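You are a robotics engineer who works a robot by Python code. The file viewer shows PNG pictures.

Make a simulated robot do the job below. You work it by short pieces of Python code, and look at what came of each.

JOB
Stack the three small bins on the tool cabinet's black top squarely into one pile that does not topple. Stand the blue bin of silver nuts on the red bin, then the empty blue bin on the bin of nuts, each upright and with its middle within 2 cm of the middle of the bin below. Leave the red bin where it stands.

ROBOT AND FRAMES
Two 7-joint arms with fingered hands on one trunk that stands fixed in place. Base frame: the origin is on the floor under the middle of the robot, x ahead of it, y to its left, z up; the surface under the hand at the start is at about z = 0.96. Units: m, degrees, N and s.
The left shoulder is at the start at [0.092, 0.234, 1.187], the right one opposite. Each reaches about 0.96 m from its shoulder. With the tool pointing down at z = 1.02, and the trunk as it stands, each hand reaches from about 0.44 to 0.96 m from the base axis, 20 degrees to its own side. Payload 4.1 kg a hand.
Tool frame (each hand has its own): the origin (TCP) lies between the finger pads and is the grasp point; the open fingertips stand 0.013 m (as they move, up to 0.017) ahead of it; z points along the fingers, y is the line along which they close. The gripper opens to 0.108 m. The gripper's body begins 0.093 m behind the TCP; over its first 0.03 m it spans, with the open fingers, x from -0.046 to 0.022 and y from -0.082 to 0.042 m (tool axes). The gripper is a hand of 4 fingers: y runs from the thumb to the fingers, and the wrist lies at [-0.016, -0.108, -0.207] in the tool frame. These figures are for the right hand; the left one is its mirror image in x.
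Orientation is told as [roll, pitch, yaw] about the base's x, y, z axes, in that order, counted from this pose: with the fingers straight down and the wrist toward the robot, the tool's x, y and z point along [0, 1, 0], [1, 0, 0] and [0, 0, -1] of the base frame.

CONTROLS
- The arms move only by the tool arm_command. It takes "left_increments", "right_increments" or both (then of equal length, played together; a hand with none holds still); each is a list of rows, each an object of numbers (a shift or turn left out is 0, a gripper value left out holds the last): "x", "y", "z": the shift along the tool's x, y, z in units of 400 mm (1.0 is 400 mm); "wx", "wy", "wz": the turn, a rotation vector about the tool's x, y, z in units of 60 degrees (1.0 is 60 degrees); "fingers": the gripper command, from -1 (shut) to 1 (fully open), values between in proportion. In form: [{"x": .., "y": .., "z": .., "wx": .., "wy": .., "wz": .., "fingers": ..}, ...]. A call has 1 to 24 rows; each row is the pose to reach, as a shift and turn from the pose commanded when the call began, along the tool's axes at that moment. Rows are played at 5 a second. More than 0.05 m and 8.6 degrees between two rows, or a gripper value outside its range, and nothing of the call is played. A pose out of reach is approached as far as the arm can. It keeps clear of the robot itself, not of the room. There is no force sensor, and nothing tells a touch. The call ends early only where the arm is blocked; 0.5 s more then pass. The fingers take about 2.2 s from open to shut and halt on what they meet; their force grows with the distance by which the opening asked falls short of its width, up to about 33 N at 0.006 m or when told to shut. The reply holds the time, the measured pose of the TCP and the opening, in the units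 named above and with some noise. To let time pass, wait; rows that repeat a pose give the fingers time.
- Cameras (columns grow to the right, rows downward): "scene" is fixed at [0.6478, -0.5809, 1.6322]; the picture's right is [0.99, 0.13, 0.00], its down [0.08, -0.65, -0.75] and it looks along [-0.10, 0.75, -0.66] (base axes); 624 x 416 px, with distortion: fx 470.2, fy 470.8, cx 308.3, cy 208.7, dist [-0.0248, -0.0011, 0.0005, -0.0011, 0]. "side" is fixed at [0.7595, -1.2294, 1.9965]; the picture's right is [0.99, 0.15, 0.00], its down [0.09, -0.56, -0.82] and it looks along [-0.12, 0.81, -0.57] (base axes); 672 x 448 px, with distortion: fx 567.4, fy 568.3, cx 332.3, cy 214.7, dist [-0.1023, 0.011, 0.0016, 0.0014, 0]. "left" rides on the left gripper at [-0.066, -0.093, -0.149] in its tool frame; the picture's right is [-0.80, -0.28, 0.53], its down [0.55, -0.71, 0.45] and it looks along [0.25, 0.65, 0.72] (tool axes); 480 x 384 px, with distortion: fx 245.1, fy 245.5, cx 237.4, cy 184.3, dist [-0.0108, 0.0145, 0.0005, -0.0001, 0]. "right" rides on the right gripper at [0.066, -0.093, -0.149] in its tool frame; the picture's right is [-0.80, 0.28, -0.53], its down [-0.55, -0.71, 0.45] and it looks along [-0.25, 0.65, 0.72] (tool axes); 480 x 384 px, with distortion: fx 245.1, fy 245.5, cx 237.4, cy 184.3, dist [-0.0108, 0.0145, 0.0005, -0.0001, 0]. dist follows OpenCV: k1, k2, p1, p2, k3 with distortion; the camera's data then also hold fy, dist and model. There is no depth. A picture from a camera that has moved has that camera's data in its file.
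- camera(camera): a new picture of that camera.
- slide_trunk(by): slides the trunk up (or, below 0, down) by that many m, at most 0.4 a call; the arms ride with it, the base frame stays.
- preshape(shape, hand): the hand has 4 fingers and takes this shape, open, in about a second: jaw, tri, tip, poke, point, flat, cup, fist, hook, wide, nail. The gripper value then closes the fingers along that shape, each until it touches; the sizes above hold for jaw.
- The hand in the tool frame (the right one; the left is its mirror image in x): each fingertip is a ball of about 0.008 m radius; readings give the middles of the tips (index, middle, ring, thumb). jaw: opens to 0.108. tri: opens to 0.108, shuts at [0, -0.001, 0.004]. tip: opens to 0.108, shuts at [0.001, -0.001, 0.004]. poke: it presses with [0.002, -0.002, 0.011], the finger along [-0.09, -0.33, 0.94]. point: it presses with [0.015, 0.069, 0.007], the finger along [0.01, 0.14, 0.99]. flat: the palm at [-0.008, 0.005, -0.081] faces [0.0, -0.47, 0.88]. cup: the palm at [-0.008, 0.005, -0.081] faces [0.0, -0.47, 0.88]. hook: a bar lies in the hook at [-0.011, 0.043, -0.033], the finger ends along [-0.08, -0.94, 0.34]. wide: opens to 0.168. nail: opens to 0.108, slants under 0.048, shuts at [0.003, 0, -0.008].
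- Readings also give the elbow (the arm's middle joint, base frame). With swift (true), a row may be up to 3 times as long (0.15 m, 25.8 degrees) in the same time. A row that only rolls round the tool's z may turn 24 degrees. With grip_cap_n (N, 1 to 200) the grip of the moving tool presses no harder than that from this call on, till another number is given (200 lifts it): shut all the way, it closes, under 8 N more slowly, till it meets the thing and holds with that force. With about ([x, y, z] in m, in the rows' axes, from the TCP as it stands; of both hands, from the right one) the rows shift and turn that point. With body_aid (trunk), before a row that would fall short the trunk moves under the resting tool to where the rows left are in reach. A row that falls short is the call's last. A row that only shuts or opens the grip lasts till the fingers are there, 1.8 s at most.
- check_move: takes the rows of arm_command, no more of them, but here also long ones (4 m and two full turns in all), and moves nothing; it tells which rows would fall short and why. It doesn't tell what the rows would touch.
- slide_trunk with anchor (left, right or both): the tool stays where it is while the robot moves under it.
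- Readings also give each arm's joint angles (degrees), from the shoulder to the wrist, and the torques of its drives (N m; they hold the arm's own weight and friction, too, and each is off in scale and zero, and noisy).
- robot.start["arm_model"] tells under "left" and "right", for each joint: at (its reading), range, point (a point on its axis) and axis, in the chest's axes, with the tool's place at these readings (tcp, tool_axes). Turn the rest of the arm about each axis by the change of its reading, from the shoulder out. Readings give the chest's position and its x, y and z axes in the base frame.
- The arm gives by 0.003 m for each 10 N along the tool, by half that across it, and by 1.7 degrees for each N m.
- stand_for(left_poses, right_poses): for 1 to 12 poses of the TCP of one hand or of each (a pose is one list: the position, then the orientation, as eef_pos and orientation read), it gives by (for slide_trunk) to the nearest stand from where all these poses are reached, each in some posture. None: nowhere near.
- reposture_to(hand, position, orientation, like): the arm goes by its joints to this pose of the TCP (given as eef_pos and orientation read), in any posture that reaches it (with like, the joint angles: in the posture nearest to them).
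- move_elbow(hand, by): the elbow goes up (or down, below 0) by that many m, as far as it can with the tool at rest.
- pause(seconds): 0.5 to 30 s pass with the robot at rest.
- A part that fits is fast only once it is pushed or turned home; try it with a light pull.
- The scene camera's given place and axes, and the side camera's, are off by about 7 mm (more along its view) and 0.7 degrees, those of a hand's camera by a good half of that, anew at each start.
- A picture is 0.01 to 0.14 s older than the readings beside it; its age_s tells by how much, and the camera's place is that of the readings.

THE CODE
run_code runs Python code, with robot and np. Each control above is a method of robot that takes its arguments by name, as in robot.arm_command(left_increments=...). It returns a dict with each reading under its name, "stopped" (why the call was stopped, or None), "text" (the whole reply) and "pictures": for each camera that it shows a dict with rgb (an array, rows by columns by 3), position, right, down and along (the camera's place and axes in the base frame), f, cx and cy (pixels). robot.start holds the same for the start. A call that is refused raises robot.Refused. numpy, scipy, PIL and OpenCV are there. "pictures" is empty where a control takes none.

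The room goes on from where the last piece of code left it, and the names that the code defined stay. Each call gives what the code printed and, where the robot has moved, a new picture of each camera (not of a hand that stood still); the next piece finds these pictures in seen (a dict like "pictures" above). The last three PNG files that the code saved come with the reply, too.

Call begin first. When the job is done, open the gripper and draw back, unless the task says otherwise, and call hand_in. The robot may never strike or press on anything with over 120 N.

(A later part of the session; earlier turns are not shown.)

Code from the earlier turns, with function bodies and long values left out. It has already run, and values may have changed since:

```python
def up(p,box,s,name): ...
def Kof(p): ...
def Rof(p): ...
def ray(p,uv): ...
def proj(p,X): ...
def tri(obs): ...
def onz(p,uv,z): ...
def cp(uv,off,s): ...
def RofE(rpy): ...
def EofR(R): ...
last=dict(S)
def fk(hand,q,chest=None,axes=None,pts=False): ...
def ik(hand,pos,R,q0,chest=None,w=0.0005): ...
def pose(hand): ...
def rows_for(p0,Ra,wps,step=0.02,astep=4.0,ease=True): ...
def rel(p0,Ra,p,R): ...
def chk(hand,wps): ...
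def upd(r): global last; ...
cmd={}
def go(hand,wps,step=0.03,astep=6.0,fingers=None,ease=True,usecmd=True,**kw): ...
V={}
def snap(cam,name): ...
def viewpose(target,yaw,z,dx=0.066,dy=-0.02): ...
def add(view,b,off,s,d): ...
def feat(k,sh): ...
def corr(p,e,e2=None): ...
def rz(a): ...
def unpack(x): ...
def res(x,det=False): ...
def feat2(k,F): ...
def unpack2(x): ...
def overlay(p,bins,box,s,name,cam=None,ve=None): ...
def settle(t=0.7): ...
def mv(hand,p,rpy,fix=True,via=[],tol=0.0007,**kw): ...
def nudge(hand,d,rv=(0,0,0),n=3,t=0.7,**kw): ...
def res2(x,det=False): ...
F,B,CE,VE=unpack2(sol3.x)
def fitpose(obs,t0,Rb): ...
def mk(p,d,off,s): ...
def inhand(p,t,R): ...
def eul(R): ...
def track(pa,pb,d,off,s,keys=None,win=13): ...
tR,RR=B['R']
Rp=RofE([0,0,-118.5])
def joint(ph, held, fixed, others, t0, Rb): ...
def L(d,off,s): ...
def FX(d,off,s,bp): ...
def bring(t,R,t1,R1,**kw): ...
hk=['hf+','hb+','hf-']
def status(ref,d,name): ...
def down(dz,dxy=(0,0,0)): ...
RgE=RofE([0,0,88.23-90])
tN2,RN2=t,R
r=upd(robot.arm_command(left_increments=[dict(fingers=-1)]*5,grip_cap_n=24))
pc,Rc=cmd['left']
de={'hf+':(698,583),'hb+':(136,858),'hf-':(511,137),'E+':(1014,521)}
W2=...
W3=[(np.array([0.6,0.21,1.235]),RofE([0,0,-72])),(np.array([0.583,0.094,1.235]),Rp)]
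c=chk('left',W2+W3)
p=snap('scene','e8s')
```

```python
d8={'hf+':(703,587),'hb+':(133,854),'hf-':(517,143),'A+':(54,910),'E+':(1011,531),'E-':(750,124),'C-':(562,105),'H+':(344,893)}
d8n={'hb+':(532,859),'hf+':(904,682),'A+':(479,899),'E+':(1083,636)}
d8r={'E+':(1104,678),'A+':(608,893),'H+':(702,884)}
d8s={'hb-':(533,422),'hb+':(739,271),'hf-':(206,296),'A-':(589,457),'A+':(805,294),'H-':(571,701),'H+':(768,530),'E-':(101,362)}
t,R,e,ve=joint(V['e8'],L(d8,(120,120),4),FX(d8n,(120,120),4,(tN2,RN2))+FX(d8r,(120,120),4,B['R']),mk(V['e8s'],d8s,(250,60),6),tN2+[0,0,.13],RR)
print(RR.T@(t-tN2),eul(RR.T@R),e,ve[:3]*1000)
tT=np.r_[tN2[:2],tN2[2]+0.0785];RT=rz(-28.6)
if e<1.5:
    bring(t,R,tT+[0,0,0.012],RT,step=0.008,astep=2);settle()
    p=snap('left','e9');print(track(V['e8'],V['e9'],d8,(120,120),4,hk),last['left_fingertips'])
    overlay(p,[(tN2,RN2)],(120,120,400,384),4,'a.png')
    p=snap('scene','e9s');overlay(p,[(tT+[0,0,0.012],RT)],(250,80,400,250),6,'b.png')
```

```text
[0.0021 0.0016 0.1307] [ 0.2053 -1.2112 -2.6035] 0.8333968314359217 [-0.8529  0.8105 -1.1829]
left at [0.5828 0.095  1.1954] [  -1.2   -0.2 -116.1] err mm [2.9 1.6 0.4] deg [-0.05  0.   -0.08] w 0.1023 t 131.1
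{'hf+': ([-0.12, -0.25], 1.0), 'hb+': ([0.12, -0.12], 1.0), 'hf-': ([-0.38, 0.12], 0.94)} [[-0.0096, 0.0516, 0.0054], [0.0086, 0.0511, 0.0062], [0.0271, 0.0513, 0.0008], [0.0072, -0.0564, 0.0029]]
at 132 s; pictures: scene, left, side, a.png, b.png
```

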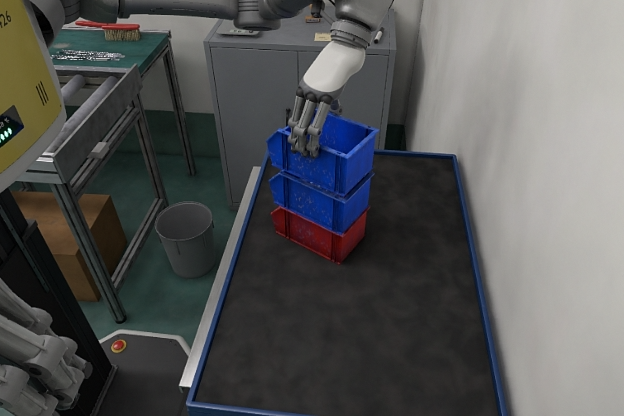

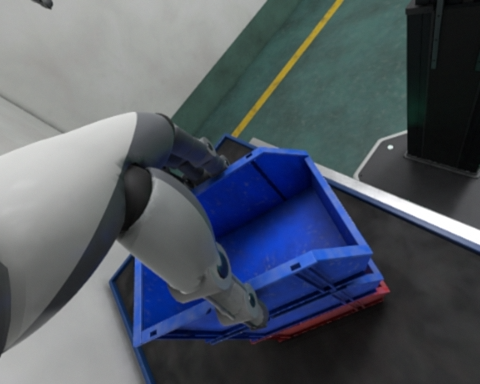

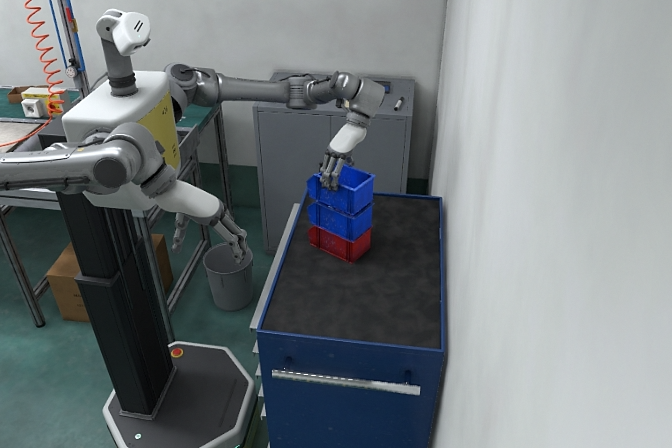

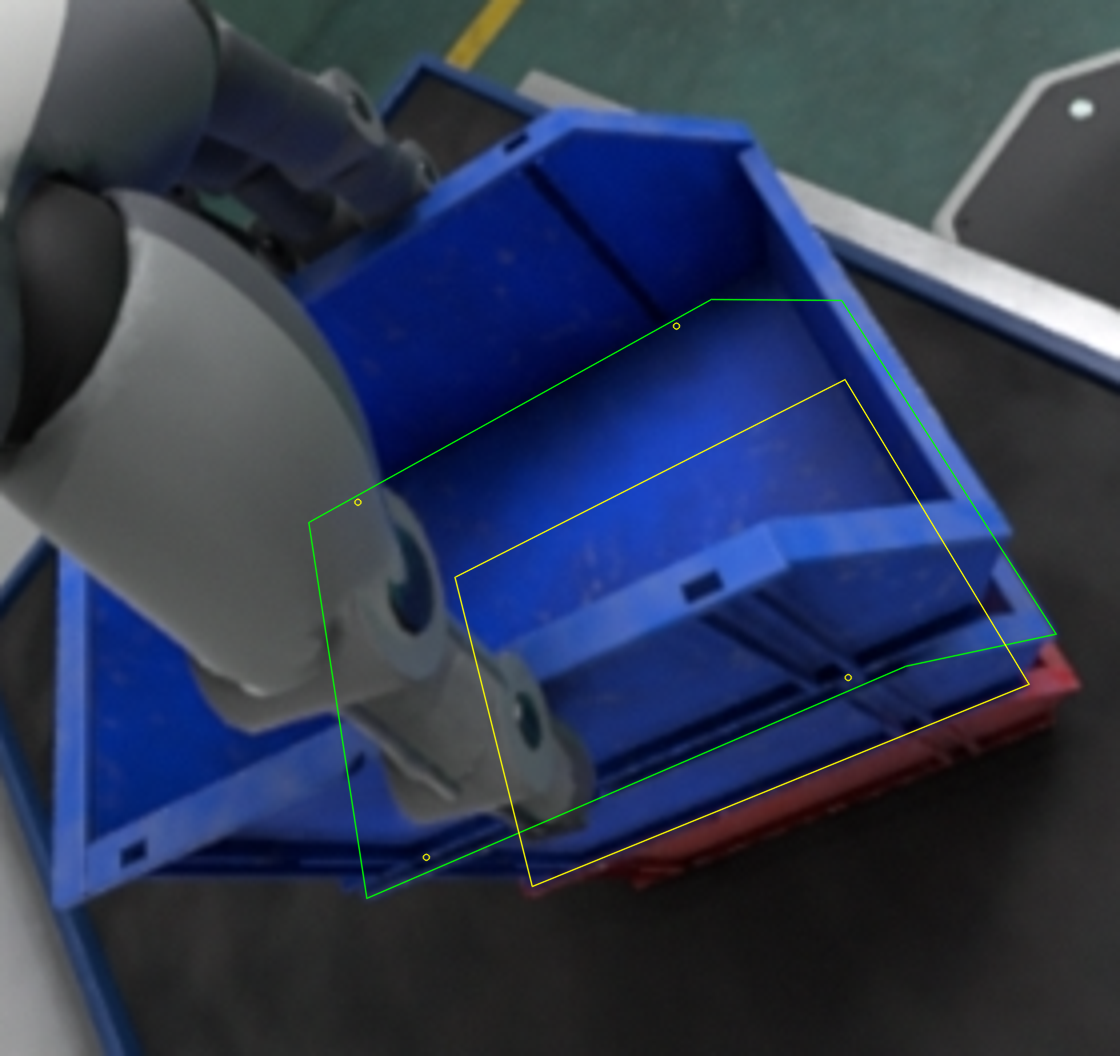

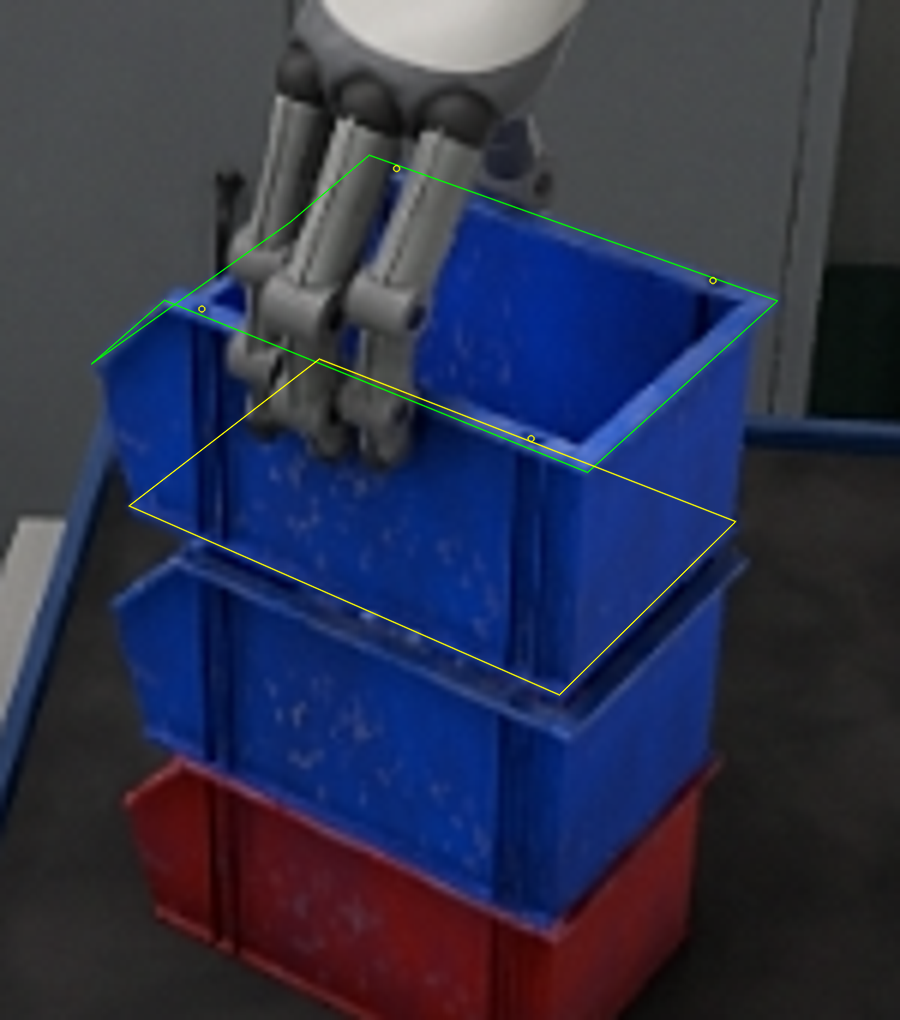

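```python
d9e={k:(u-0.4,v-0.4) for k,(u,v) in d8.items()}
t,R,e,ve=joint(V['e9'],L(d9e,(120,120),4),FX({'E+':(1053,634)},(120,120),4,(tN2,RN2))+FX({'E+':(1083,686),'A+':(528,896),'H+':(638,890)},(120,120),4,B['R']),mk(V['e9s'],{'hb-':(531,437),'hb+':(713,279),'hf-':(201,306),'A+':(779,299),'A-':(585,471)},(250,80),6),tT+[0,0,.012],RT)
print(RT.T@(t-tT),eul(RT.T@R),e,ve[:3]*1000)
if np.linalg.norm((t-tT)[:2])<0.003:
    bring(t,R,tT+[0,0,0.004],RT,step=0.003,astep=1);settle();status('e8',d8,'e10')
    tq=np.array(last['left_joint torques'])
    for i in range(6):
        down(0.001);status('e8',d8,'e11_%d'%i)
        dq=np.array(last['left_joint torques'])-tq
        if dq[5]<-0.2 or dq[4]<-0.2: break
```

```text
[-0.0002  0.001   0.0118] [-0.0634 -0.2513 -0.2869] 0.852431598839459 [-0.5338 -0.2438  0.0159]
left at [0.5804 0.0935 1.1897] [  -1.2   -0.1 -116.1] err mm [0.8 1.1 2.6] deg [-0.14 -0.23 -0.36] w 0.1023 t 133.1
e10 cmd z 1.1871 [0.5803, 0.0936, 1.1898] [-1.2, -0.2, -116.1] tq [23.08, 6.59, 7.89, 2.69, 0.01, 0.83, -0.2] {'hf+': ([-0.12, -0.25], 1.0), 'hb+': ([0.0, -0.12], 1.0), 'hf-': ([-0.25, 0.12], 0.93)}
e11_0 cmd z 1.1861 [0.5786, 0.0936, 1.187] [-1.2, -0.2, -116.1] tq [23.14, 6.9, 7.82, 2.54, 0.0, 0.85, -0.18] {'hf+': ([-0.25, -0.25], 1.0), 'hb+': ([0.25, -0.12], 1.0), 'hf-': ([-0.25, 0.0], 0.94)}
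e11_1 cmd z 1.1851 [0.579, 0.0932, 1.187] [-1.2, -0.2, -116.1] tq [22.98, 6.78, 7.66, 2.72, 0.02, 0.85, -0.22] {'hf+': ([-0.12, -0.12], 1.0), 'hb+': ([0.0, -0.38], 1.0), 'hf-': ([-0.25, 0.12], 0.94)}
e11_2 cmd z 1.1841 [0.5807, 0.0934, 1.1853] [-1.2, -0.1, -116.1] tq [21.9, 6.85, 7.66, 2.47, 0.0, 0.8, -0.22] {'hf+': ([-0.38, -0.25], 1.0), 'hb+': ([0.0, -0.25], 0.99), 'hf-': ([-0.25, 0.0], 0.93)}
e11_3 cmd z 1.1831 [0.5799, 0.0937, 1.1847] [-1.2, -0.2, -116.1] tq [21.39, 6.02, 6.19, 2.03, -0.54, 0.21, -0.24] {'hf+': ([-0.75, -0.5], 1.0), 'hb+': ([-0.62, -0.25], 1.0), 'hf-': ([-0.62, -0.25], 0.94)}
at 137 s; pictures: scene, left, side
```

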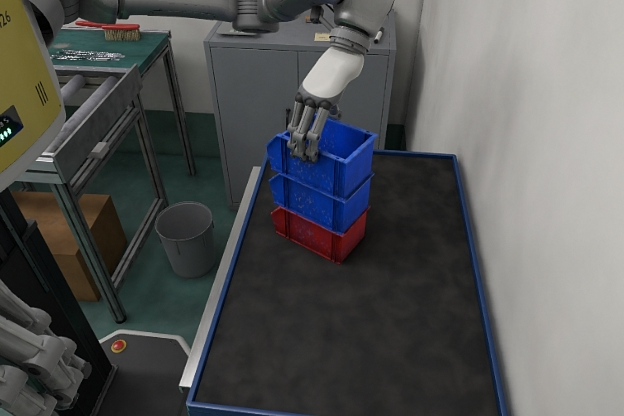

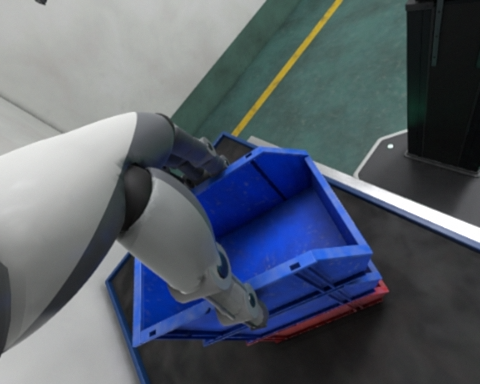

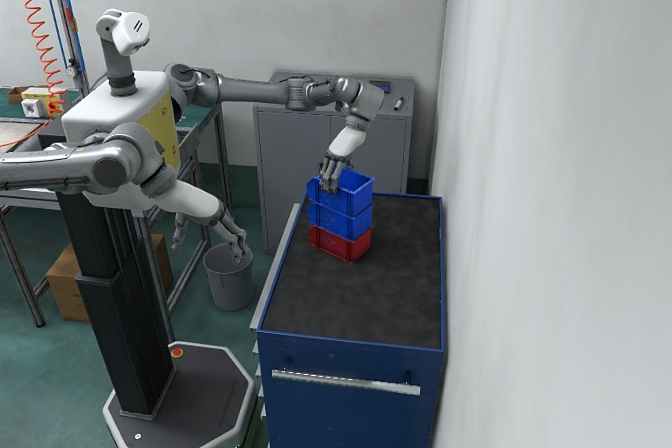

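```python
p=snap('scene','e12s');overlay(p,[(tT,RT)],(250,90,400,270),6,'a.png')
r=upd(robot.arm_command(left_increments=[dict(fingers=-1)]*3,grip_cap_n=8));print(r['left_fingertips'])
r=upd(robot.arm_command(left_increments=[dict(fingers=f) for f in(0.15,0.25,0.35,0.45,0.6,0.6)]));print(r['left_grip_width'],r['left_fingertips'],r['left_eef_pos'])
settle();status('e8',d8,'e13')
p=snap('scene','e13s');overlay(p,[(tT,RT)],(250,90,400,270),6,'b.png')
```

```text
[[-0.0091, 0.0534, 0.0038], [0.0102, 0.0559, 0.0051], [0.027, 0.0515, 0.0002], [0.0068, -0.0593, 0.0017]]
0.1347 [[-0.0089, 0.0755, -0.0042], [0.0089, 0.0746, -0.0033], [0.0278, 0.0752, -0.0081], [0.0089, -0.0755, -0.0041]] [0.5815, 0.0941, 1.1837]
e13 cmd z 1.1831 [0.5814, 0.094, 1.1836] [-1.4, 0.4, -116.2] tq [22.65, 6.52, 7.57, 2.47, -0.01, 0.72, -0.2] {'hf+': ([-0.88, 6.0], 0.99), 'hb+': ([-4.12, 4.5], 0.99), 'hf-': ([-0.62, 1.62], 0.94)}
at 142 s; pictures: scene, left, side, a.png, b.png
```

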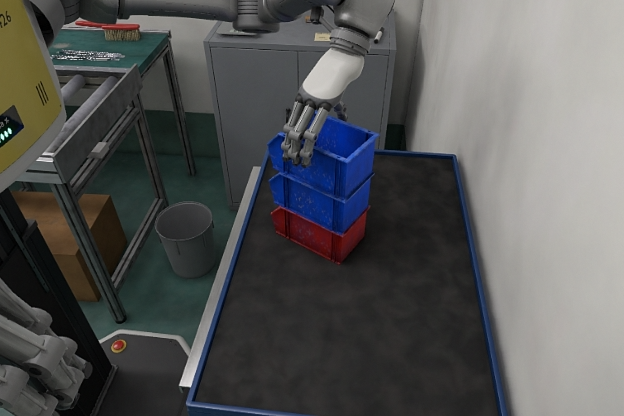

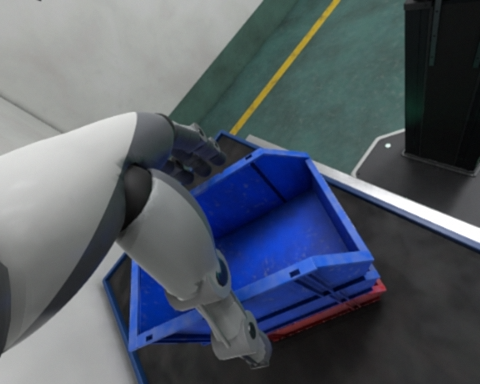

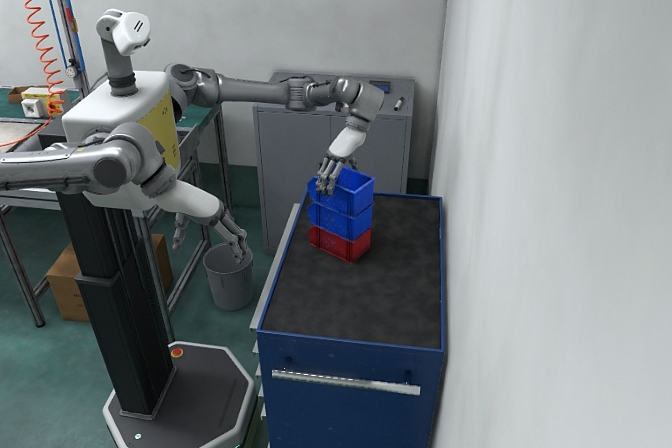

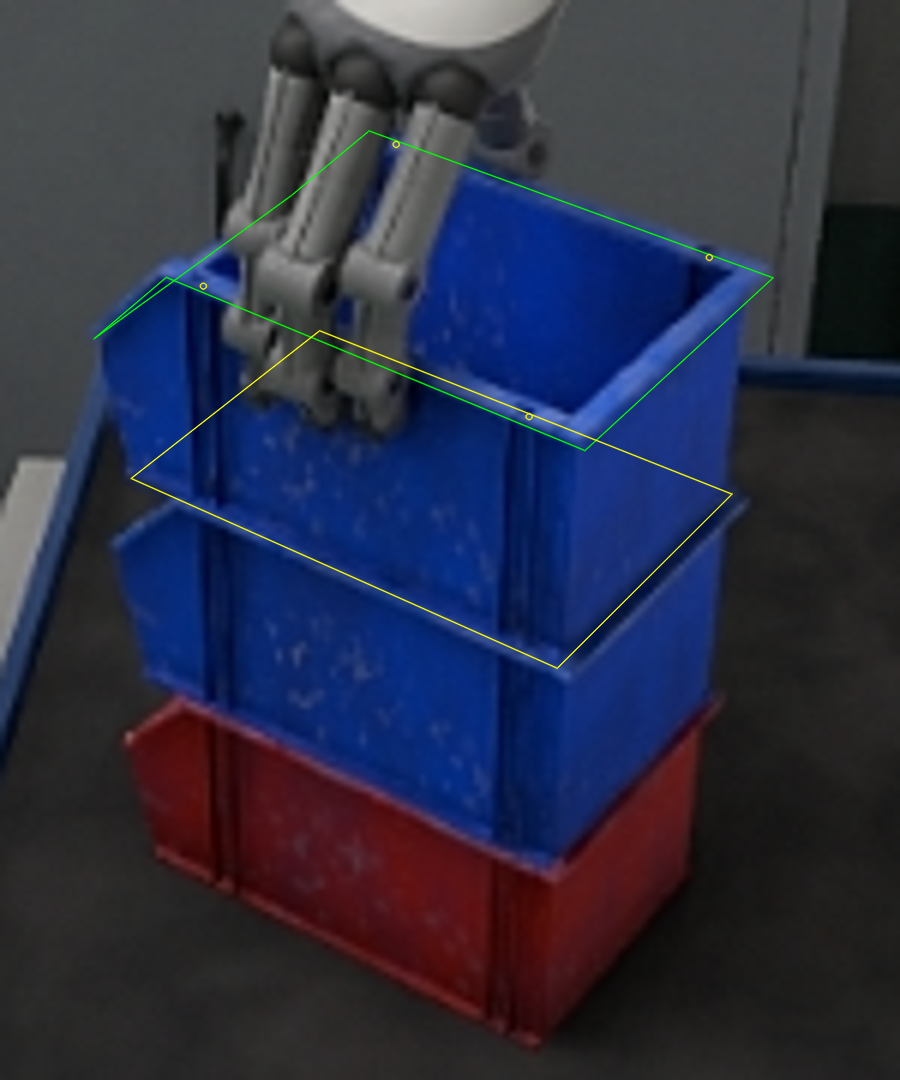

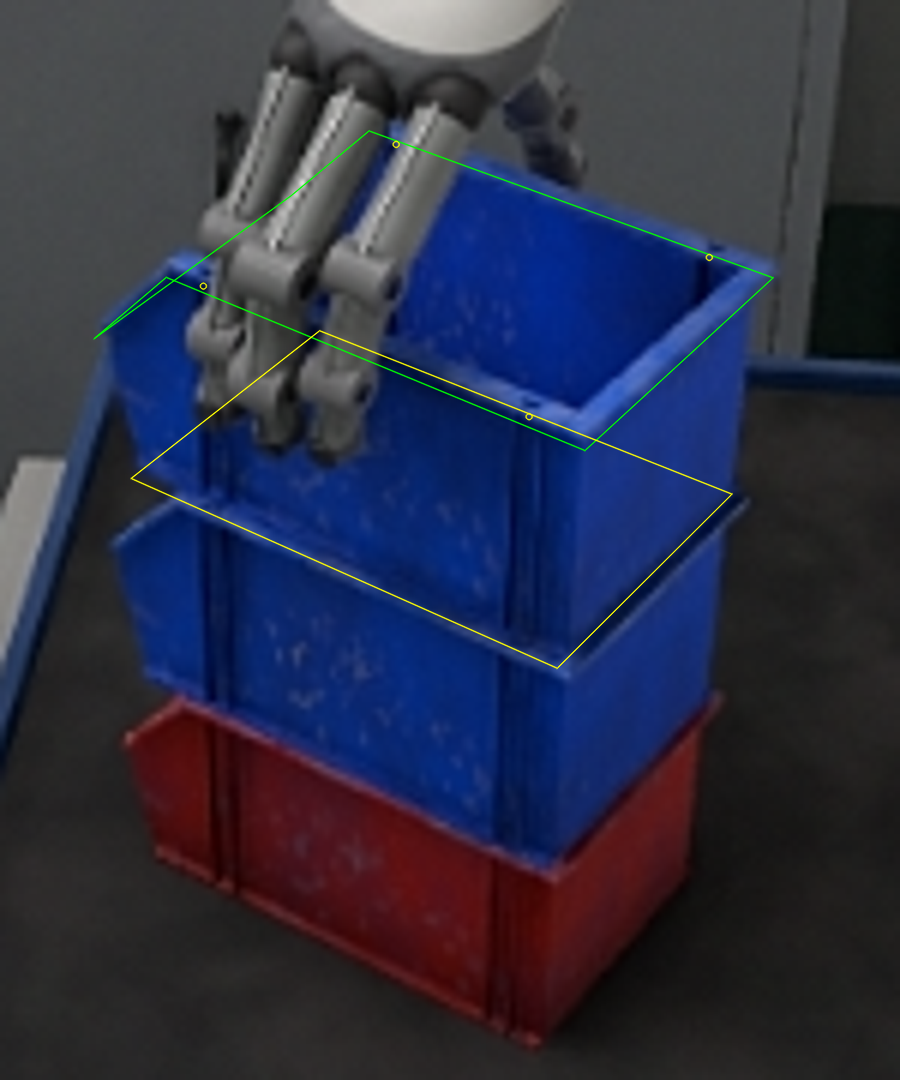

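```python
pc,Rc=cmd['left'];pl=pc.copy();Rl=Rc.copy()
go('left',[(pc+[0,0,0.06],Rc)],step=0.012)
c=chk('left',[(viewpose(tR,-118.5,1.29,dx=0.045),Rp)]);print(c)
go('left',[(viewpose(tR,-118.5,1.29,dx=0.045),Rp)],step=0.02);settle()
p=snap('left','q1');up(p,(180,110,460,350),4,'a.png')
p=snap('scene','q1s');up(p,(250,90,400,270),6,'b.png')
p=snap('side','q1d');up(p,(290,155,390,270),9,'c.png')
```

```text
left at [0.581  0.0938 1.2429] [  -1.5    0.3 -116.1] err mm [ 1.4  1.4 -0.2] deg [ 0.35 -0.13 -0.36] w 0.1347 t 143.8
every row is in reach
left fingertips at the last pose, as now bent (base frame): [[0.594, 0.025, 1.295], [0.609, 0.016, 1.294], [0.625, 0.008, 1.299], [0.681, 0.148, 1.294]]
left at [0.6367 0.0869 1.2901] [  -0.3    0.1 -118.9] err mm [-0.6  0.2  0.1] deg [ 0.23  0.22 -0.4 ] w 0.1347 t 145.4
at 146 s; pictures: scene, left, side, a.png, b.png, c.png
```

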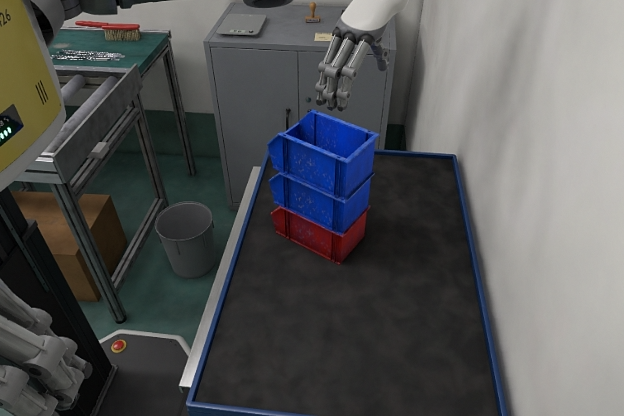

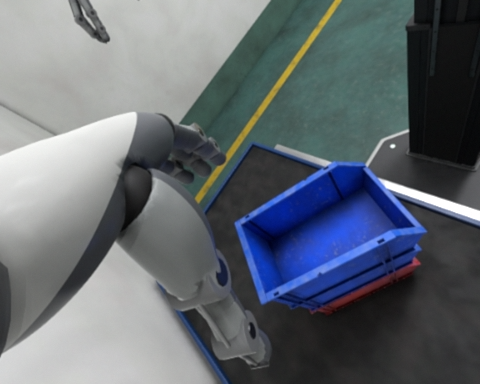

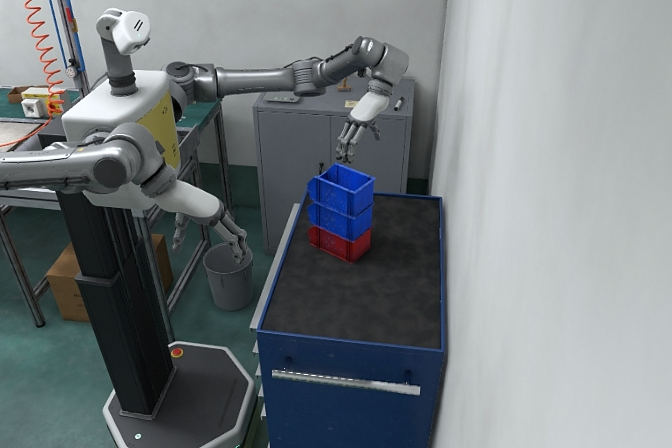

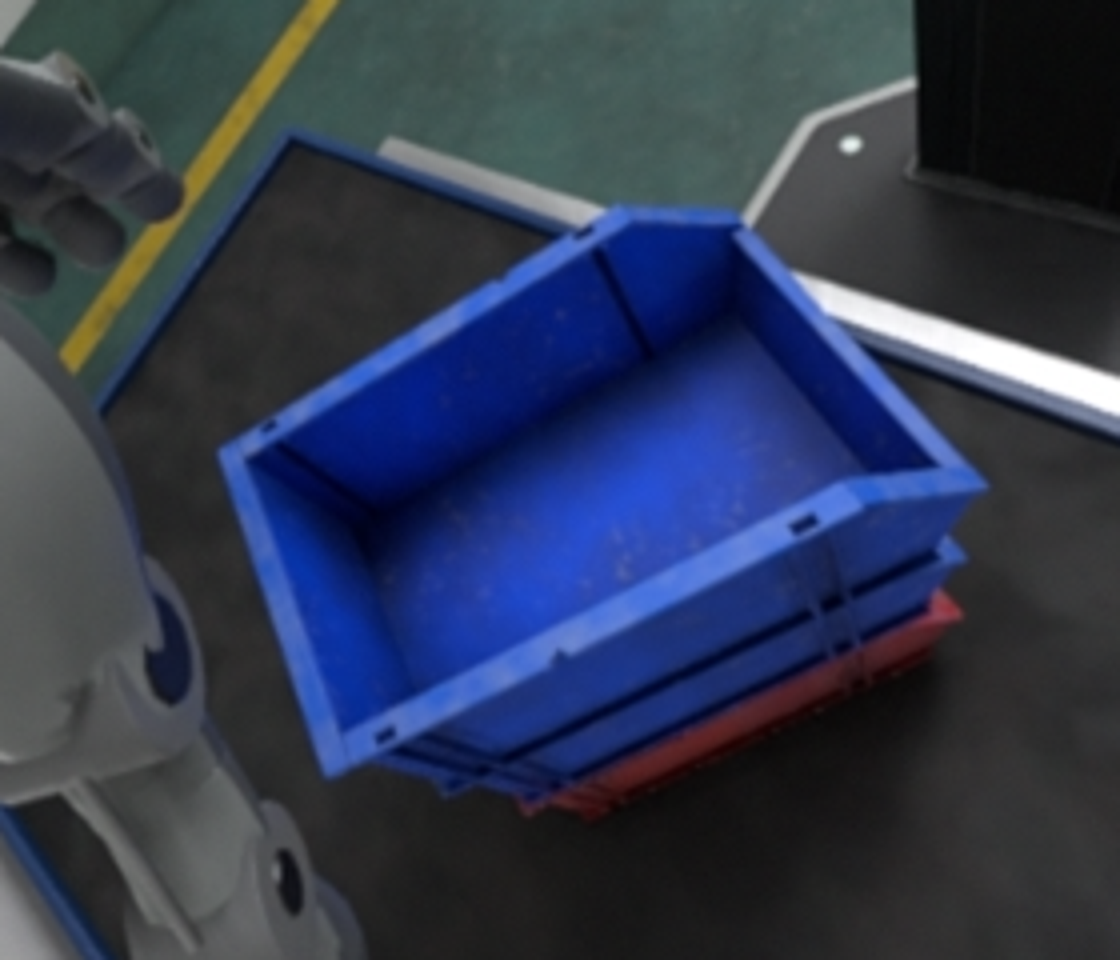

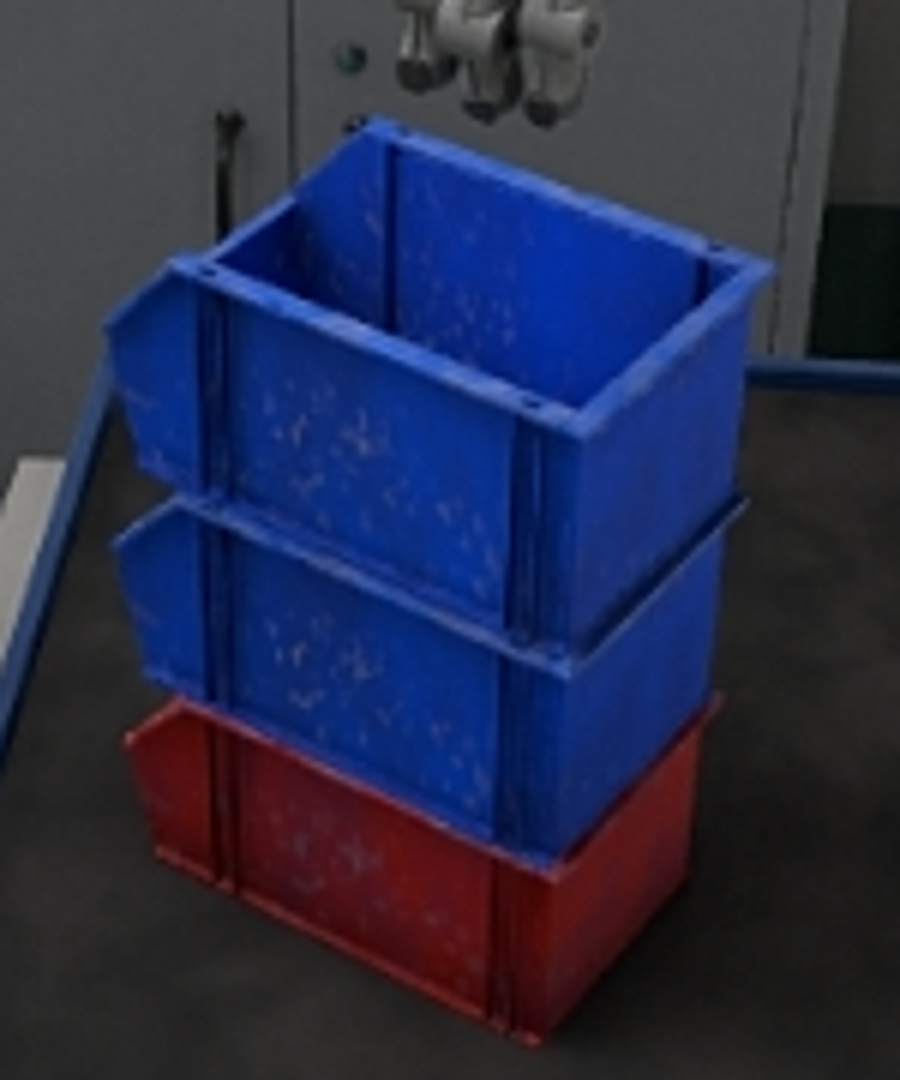

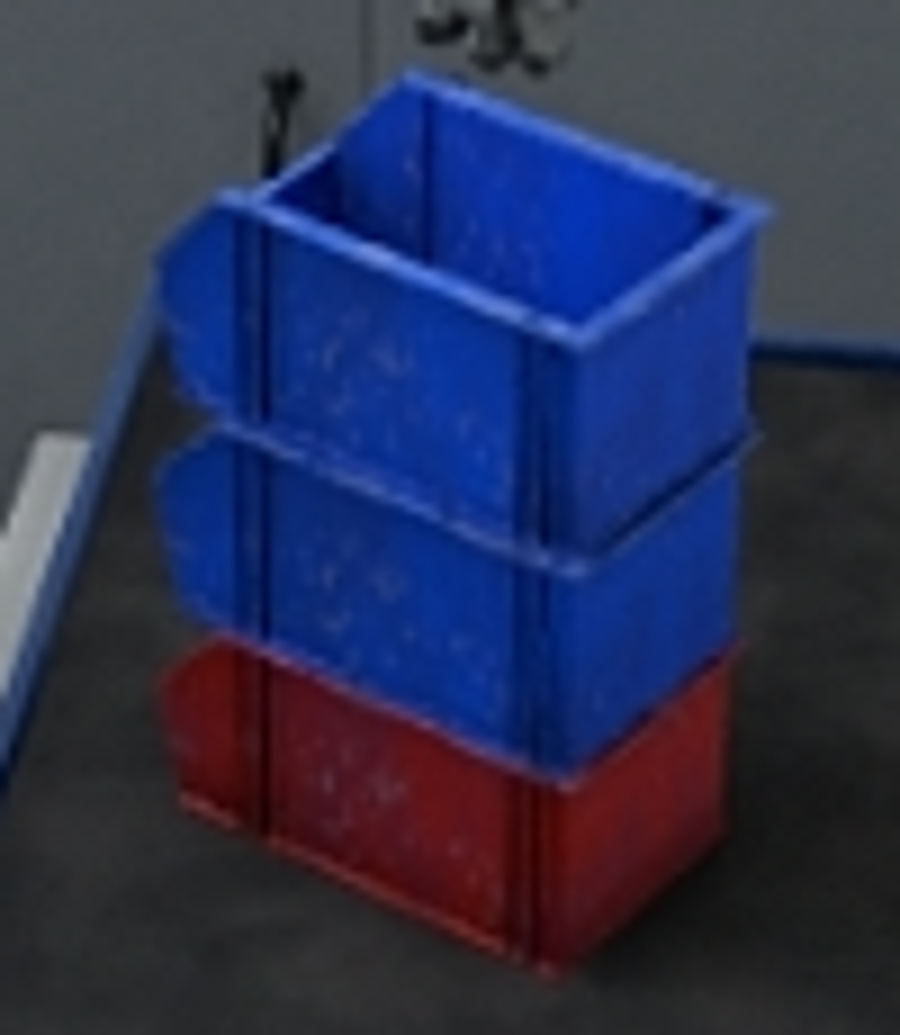

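```python
dq={'hf+':(804,524),'hb+':(386,736),'hf-':(582,232),'hb-':(268,427),'A+':(327,780),'A-':(218,450),'E+':(991,486),'C-':(616,206),'E-':(738,212)}
dqs={'hb-':(532,403),'hb+':(714,247),'hf-':(208,271),'hf+':(402,132),'A-':(583,437),'A+':(778,268),'E-':(101,327)}
t,R,e,ve=joint(V['q1'],L(dq,(180,110),4),FX({'E+':(970,560),'A+':(443,799)},(180,110),4,(tN2,RN2))+FX({'E+':(965,616),'A+':(522,817),'H+':(588,824)},(180,110),4,B['R']),mk(V['q1s'],dqs,(250,90),6),tT,RT)
print('top vs nuts',RT.T@(t-tN2),eul(RT.T@R),e,ve[:3]*1000)
for k in['H+','H-','G+','G-']: print(k,RT.T@(t+R@feat2(k,F)-tN2))
print('red',track(V['1scene'],V['q1s'],{'H-':(592,1080),'G-':(145,855),'E-':(108,724)},(255,110),7))
print('nuts',track(V['p1s'],V['q1s'],{'a':(350,500),'b':(600,640),'c':(170,505)},(250,130),7))
```

```text
top vs nuts [-0.0004  0.0032  0.0807] [-0.0819 -0.0547 -0.7029] 0.5995317420775147 [-0.7111  0.5004 -0.1594]
H+ [0.0788 0.0507 0.003 ]
H- [ 0.0776 -0.0465  0.0032]
G+ [-0.0721  0.0521  0.0019]
G- [-0.0733 -0.0442  0.002 ]
red {'H-': ([0.0, 0.12], 0.98), 'G-': ([0.0, 0.0], 0.99), 'E-': ([-0.12, 0.12], 0.98)}
nuts {'a': ([0.0, 0.0], 0.99), 'b': ([0.0, 0.12], 0.99), 'c': ([0.0, 0.0], 1.0)}
at 146 s; pictures: none, as the robot has not moved
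```

```python
W4=[(np.array([0.63,0.15,1.36]),RofE([0,0,-85])),(np.array([0.60,0.32,1.40]),RofE([0,0,-20]))]
c=chk('left',W4);print(c)
if c.startswith('every'):
    go('left',W4,step=0.03,astep=6)
    upd(robot.arm_command(left_increments=[dict(fingers=1.0)]*2))
settle(15)
p=snap('scene','q2s');up(p,(250,90,400,270),6,'b.png')
print('top',track(V['q1s'],V['q2s'],{k:dqs[k] for k in('hb-','hb+','hf-','A-')},(250,90),6))
print('nuts',track(V['p1s'],V['q2s'],{'a':(350,500),'b':(600,640),'c':(170,505)},(250,130),7))
print('red',track(V['1scene'],V['q2s'],{'H-':(592,1080),'G-':(145,855),'E-':(108,724)},(255,110),7))
print(last['left_eef_pos'],last['left_grip_width'],last['right_eef_pos'],last['right_grip_width'])
```

```text
every row is in reach
left fingertips at the last pose, as now bent (base frame): [[0.668, 0.287, 1.404], [0.675, 0.303, 1.403], [0.681, 0.32, 1.408], [0.533, 0.354, 1.404]]
left at [0.6021 0.3192 1.401 ] [  0.    0.1 -20.4] err mm [ 2.1 -0.8  1. ] deg [ 0.03  0.09 -0.4 ] w 0.1347 t 152.9
top {'hb-': ([0.0, 0.0], 0.99), 'hb+': ([0.0, 0.0], 1.0), 'hf-': ([0.0, 0.0], 1.0), 'A-': ([0.0, 0.0], 0.99)}
nuts {'a': ([0.0, 0.0], 0.99), 'b': ([0.0, 0.12], 0.99), 'c': ([0.0, -0.12], 1.0)}
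red {'H-': ([0.0, 0.12], 0.98), 'G-': ([-0.12, 0.0], 0.99), 'E-': ([-0.12, 0.12], 0.98)}
[0.6024, 0.3188, 1.4008] 0.1657 [0.4166, -0.4492, 1.3519] 0.1079
at 169 s; pictures: scene, left, side, b.png
```

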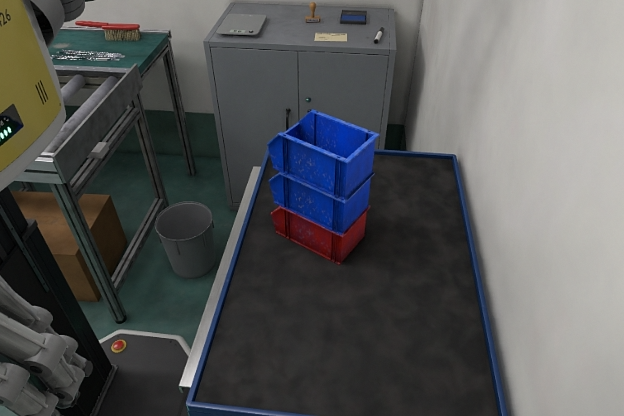

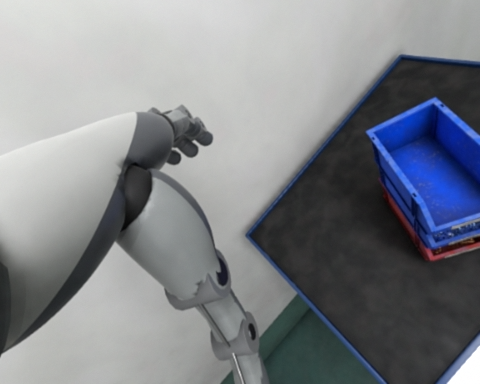

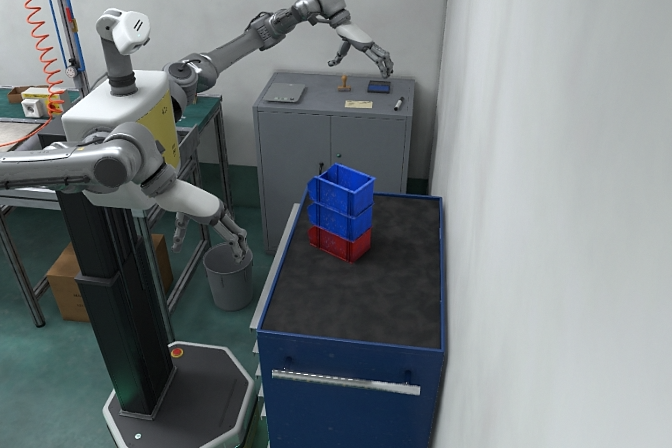

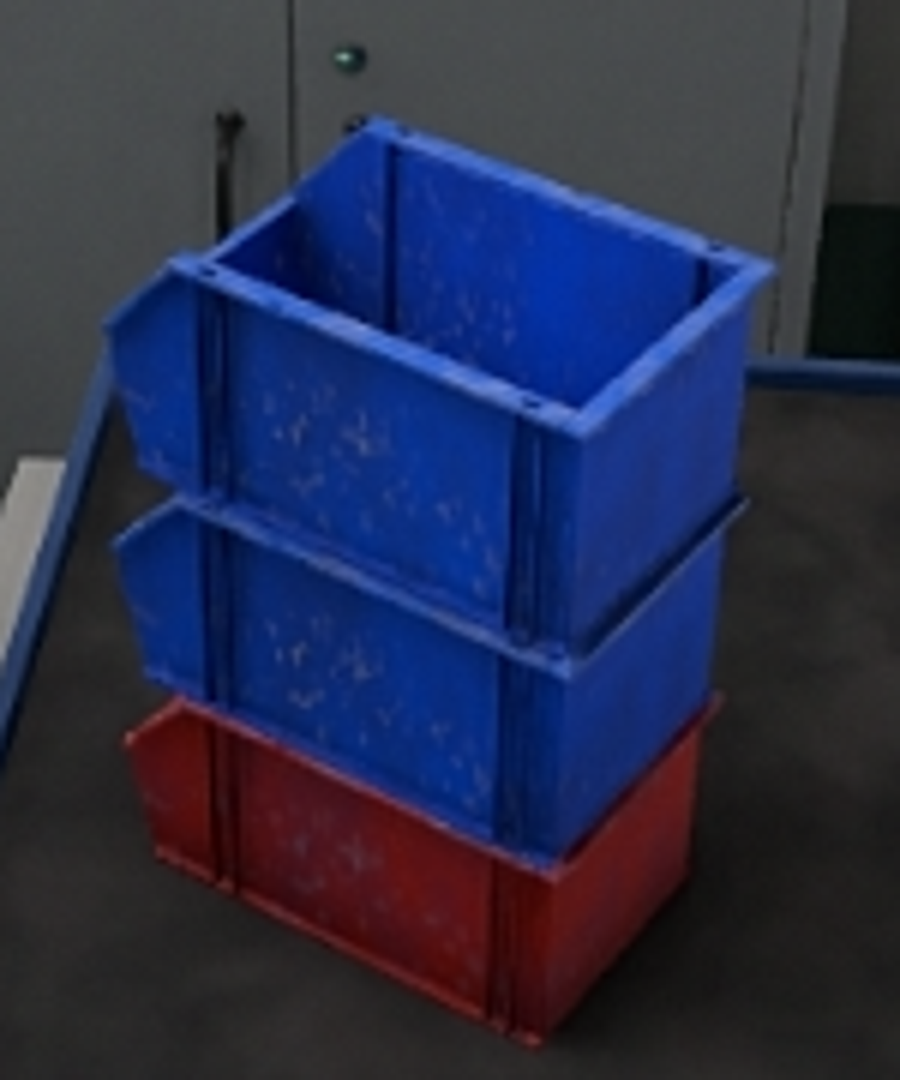

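Request:
hand_in()

```text
Handed in.
```

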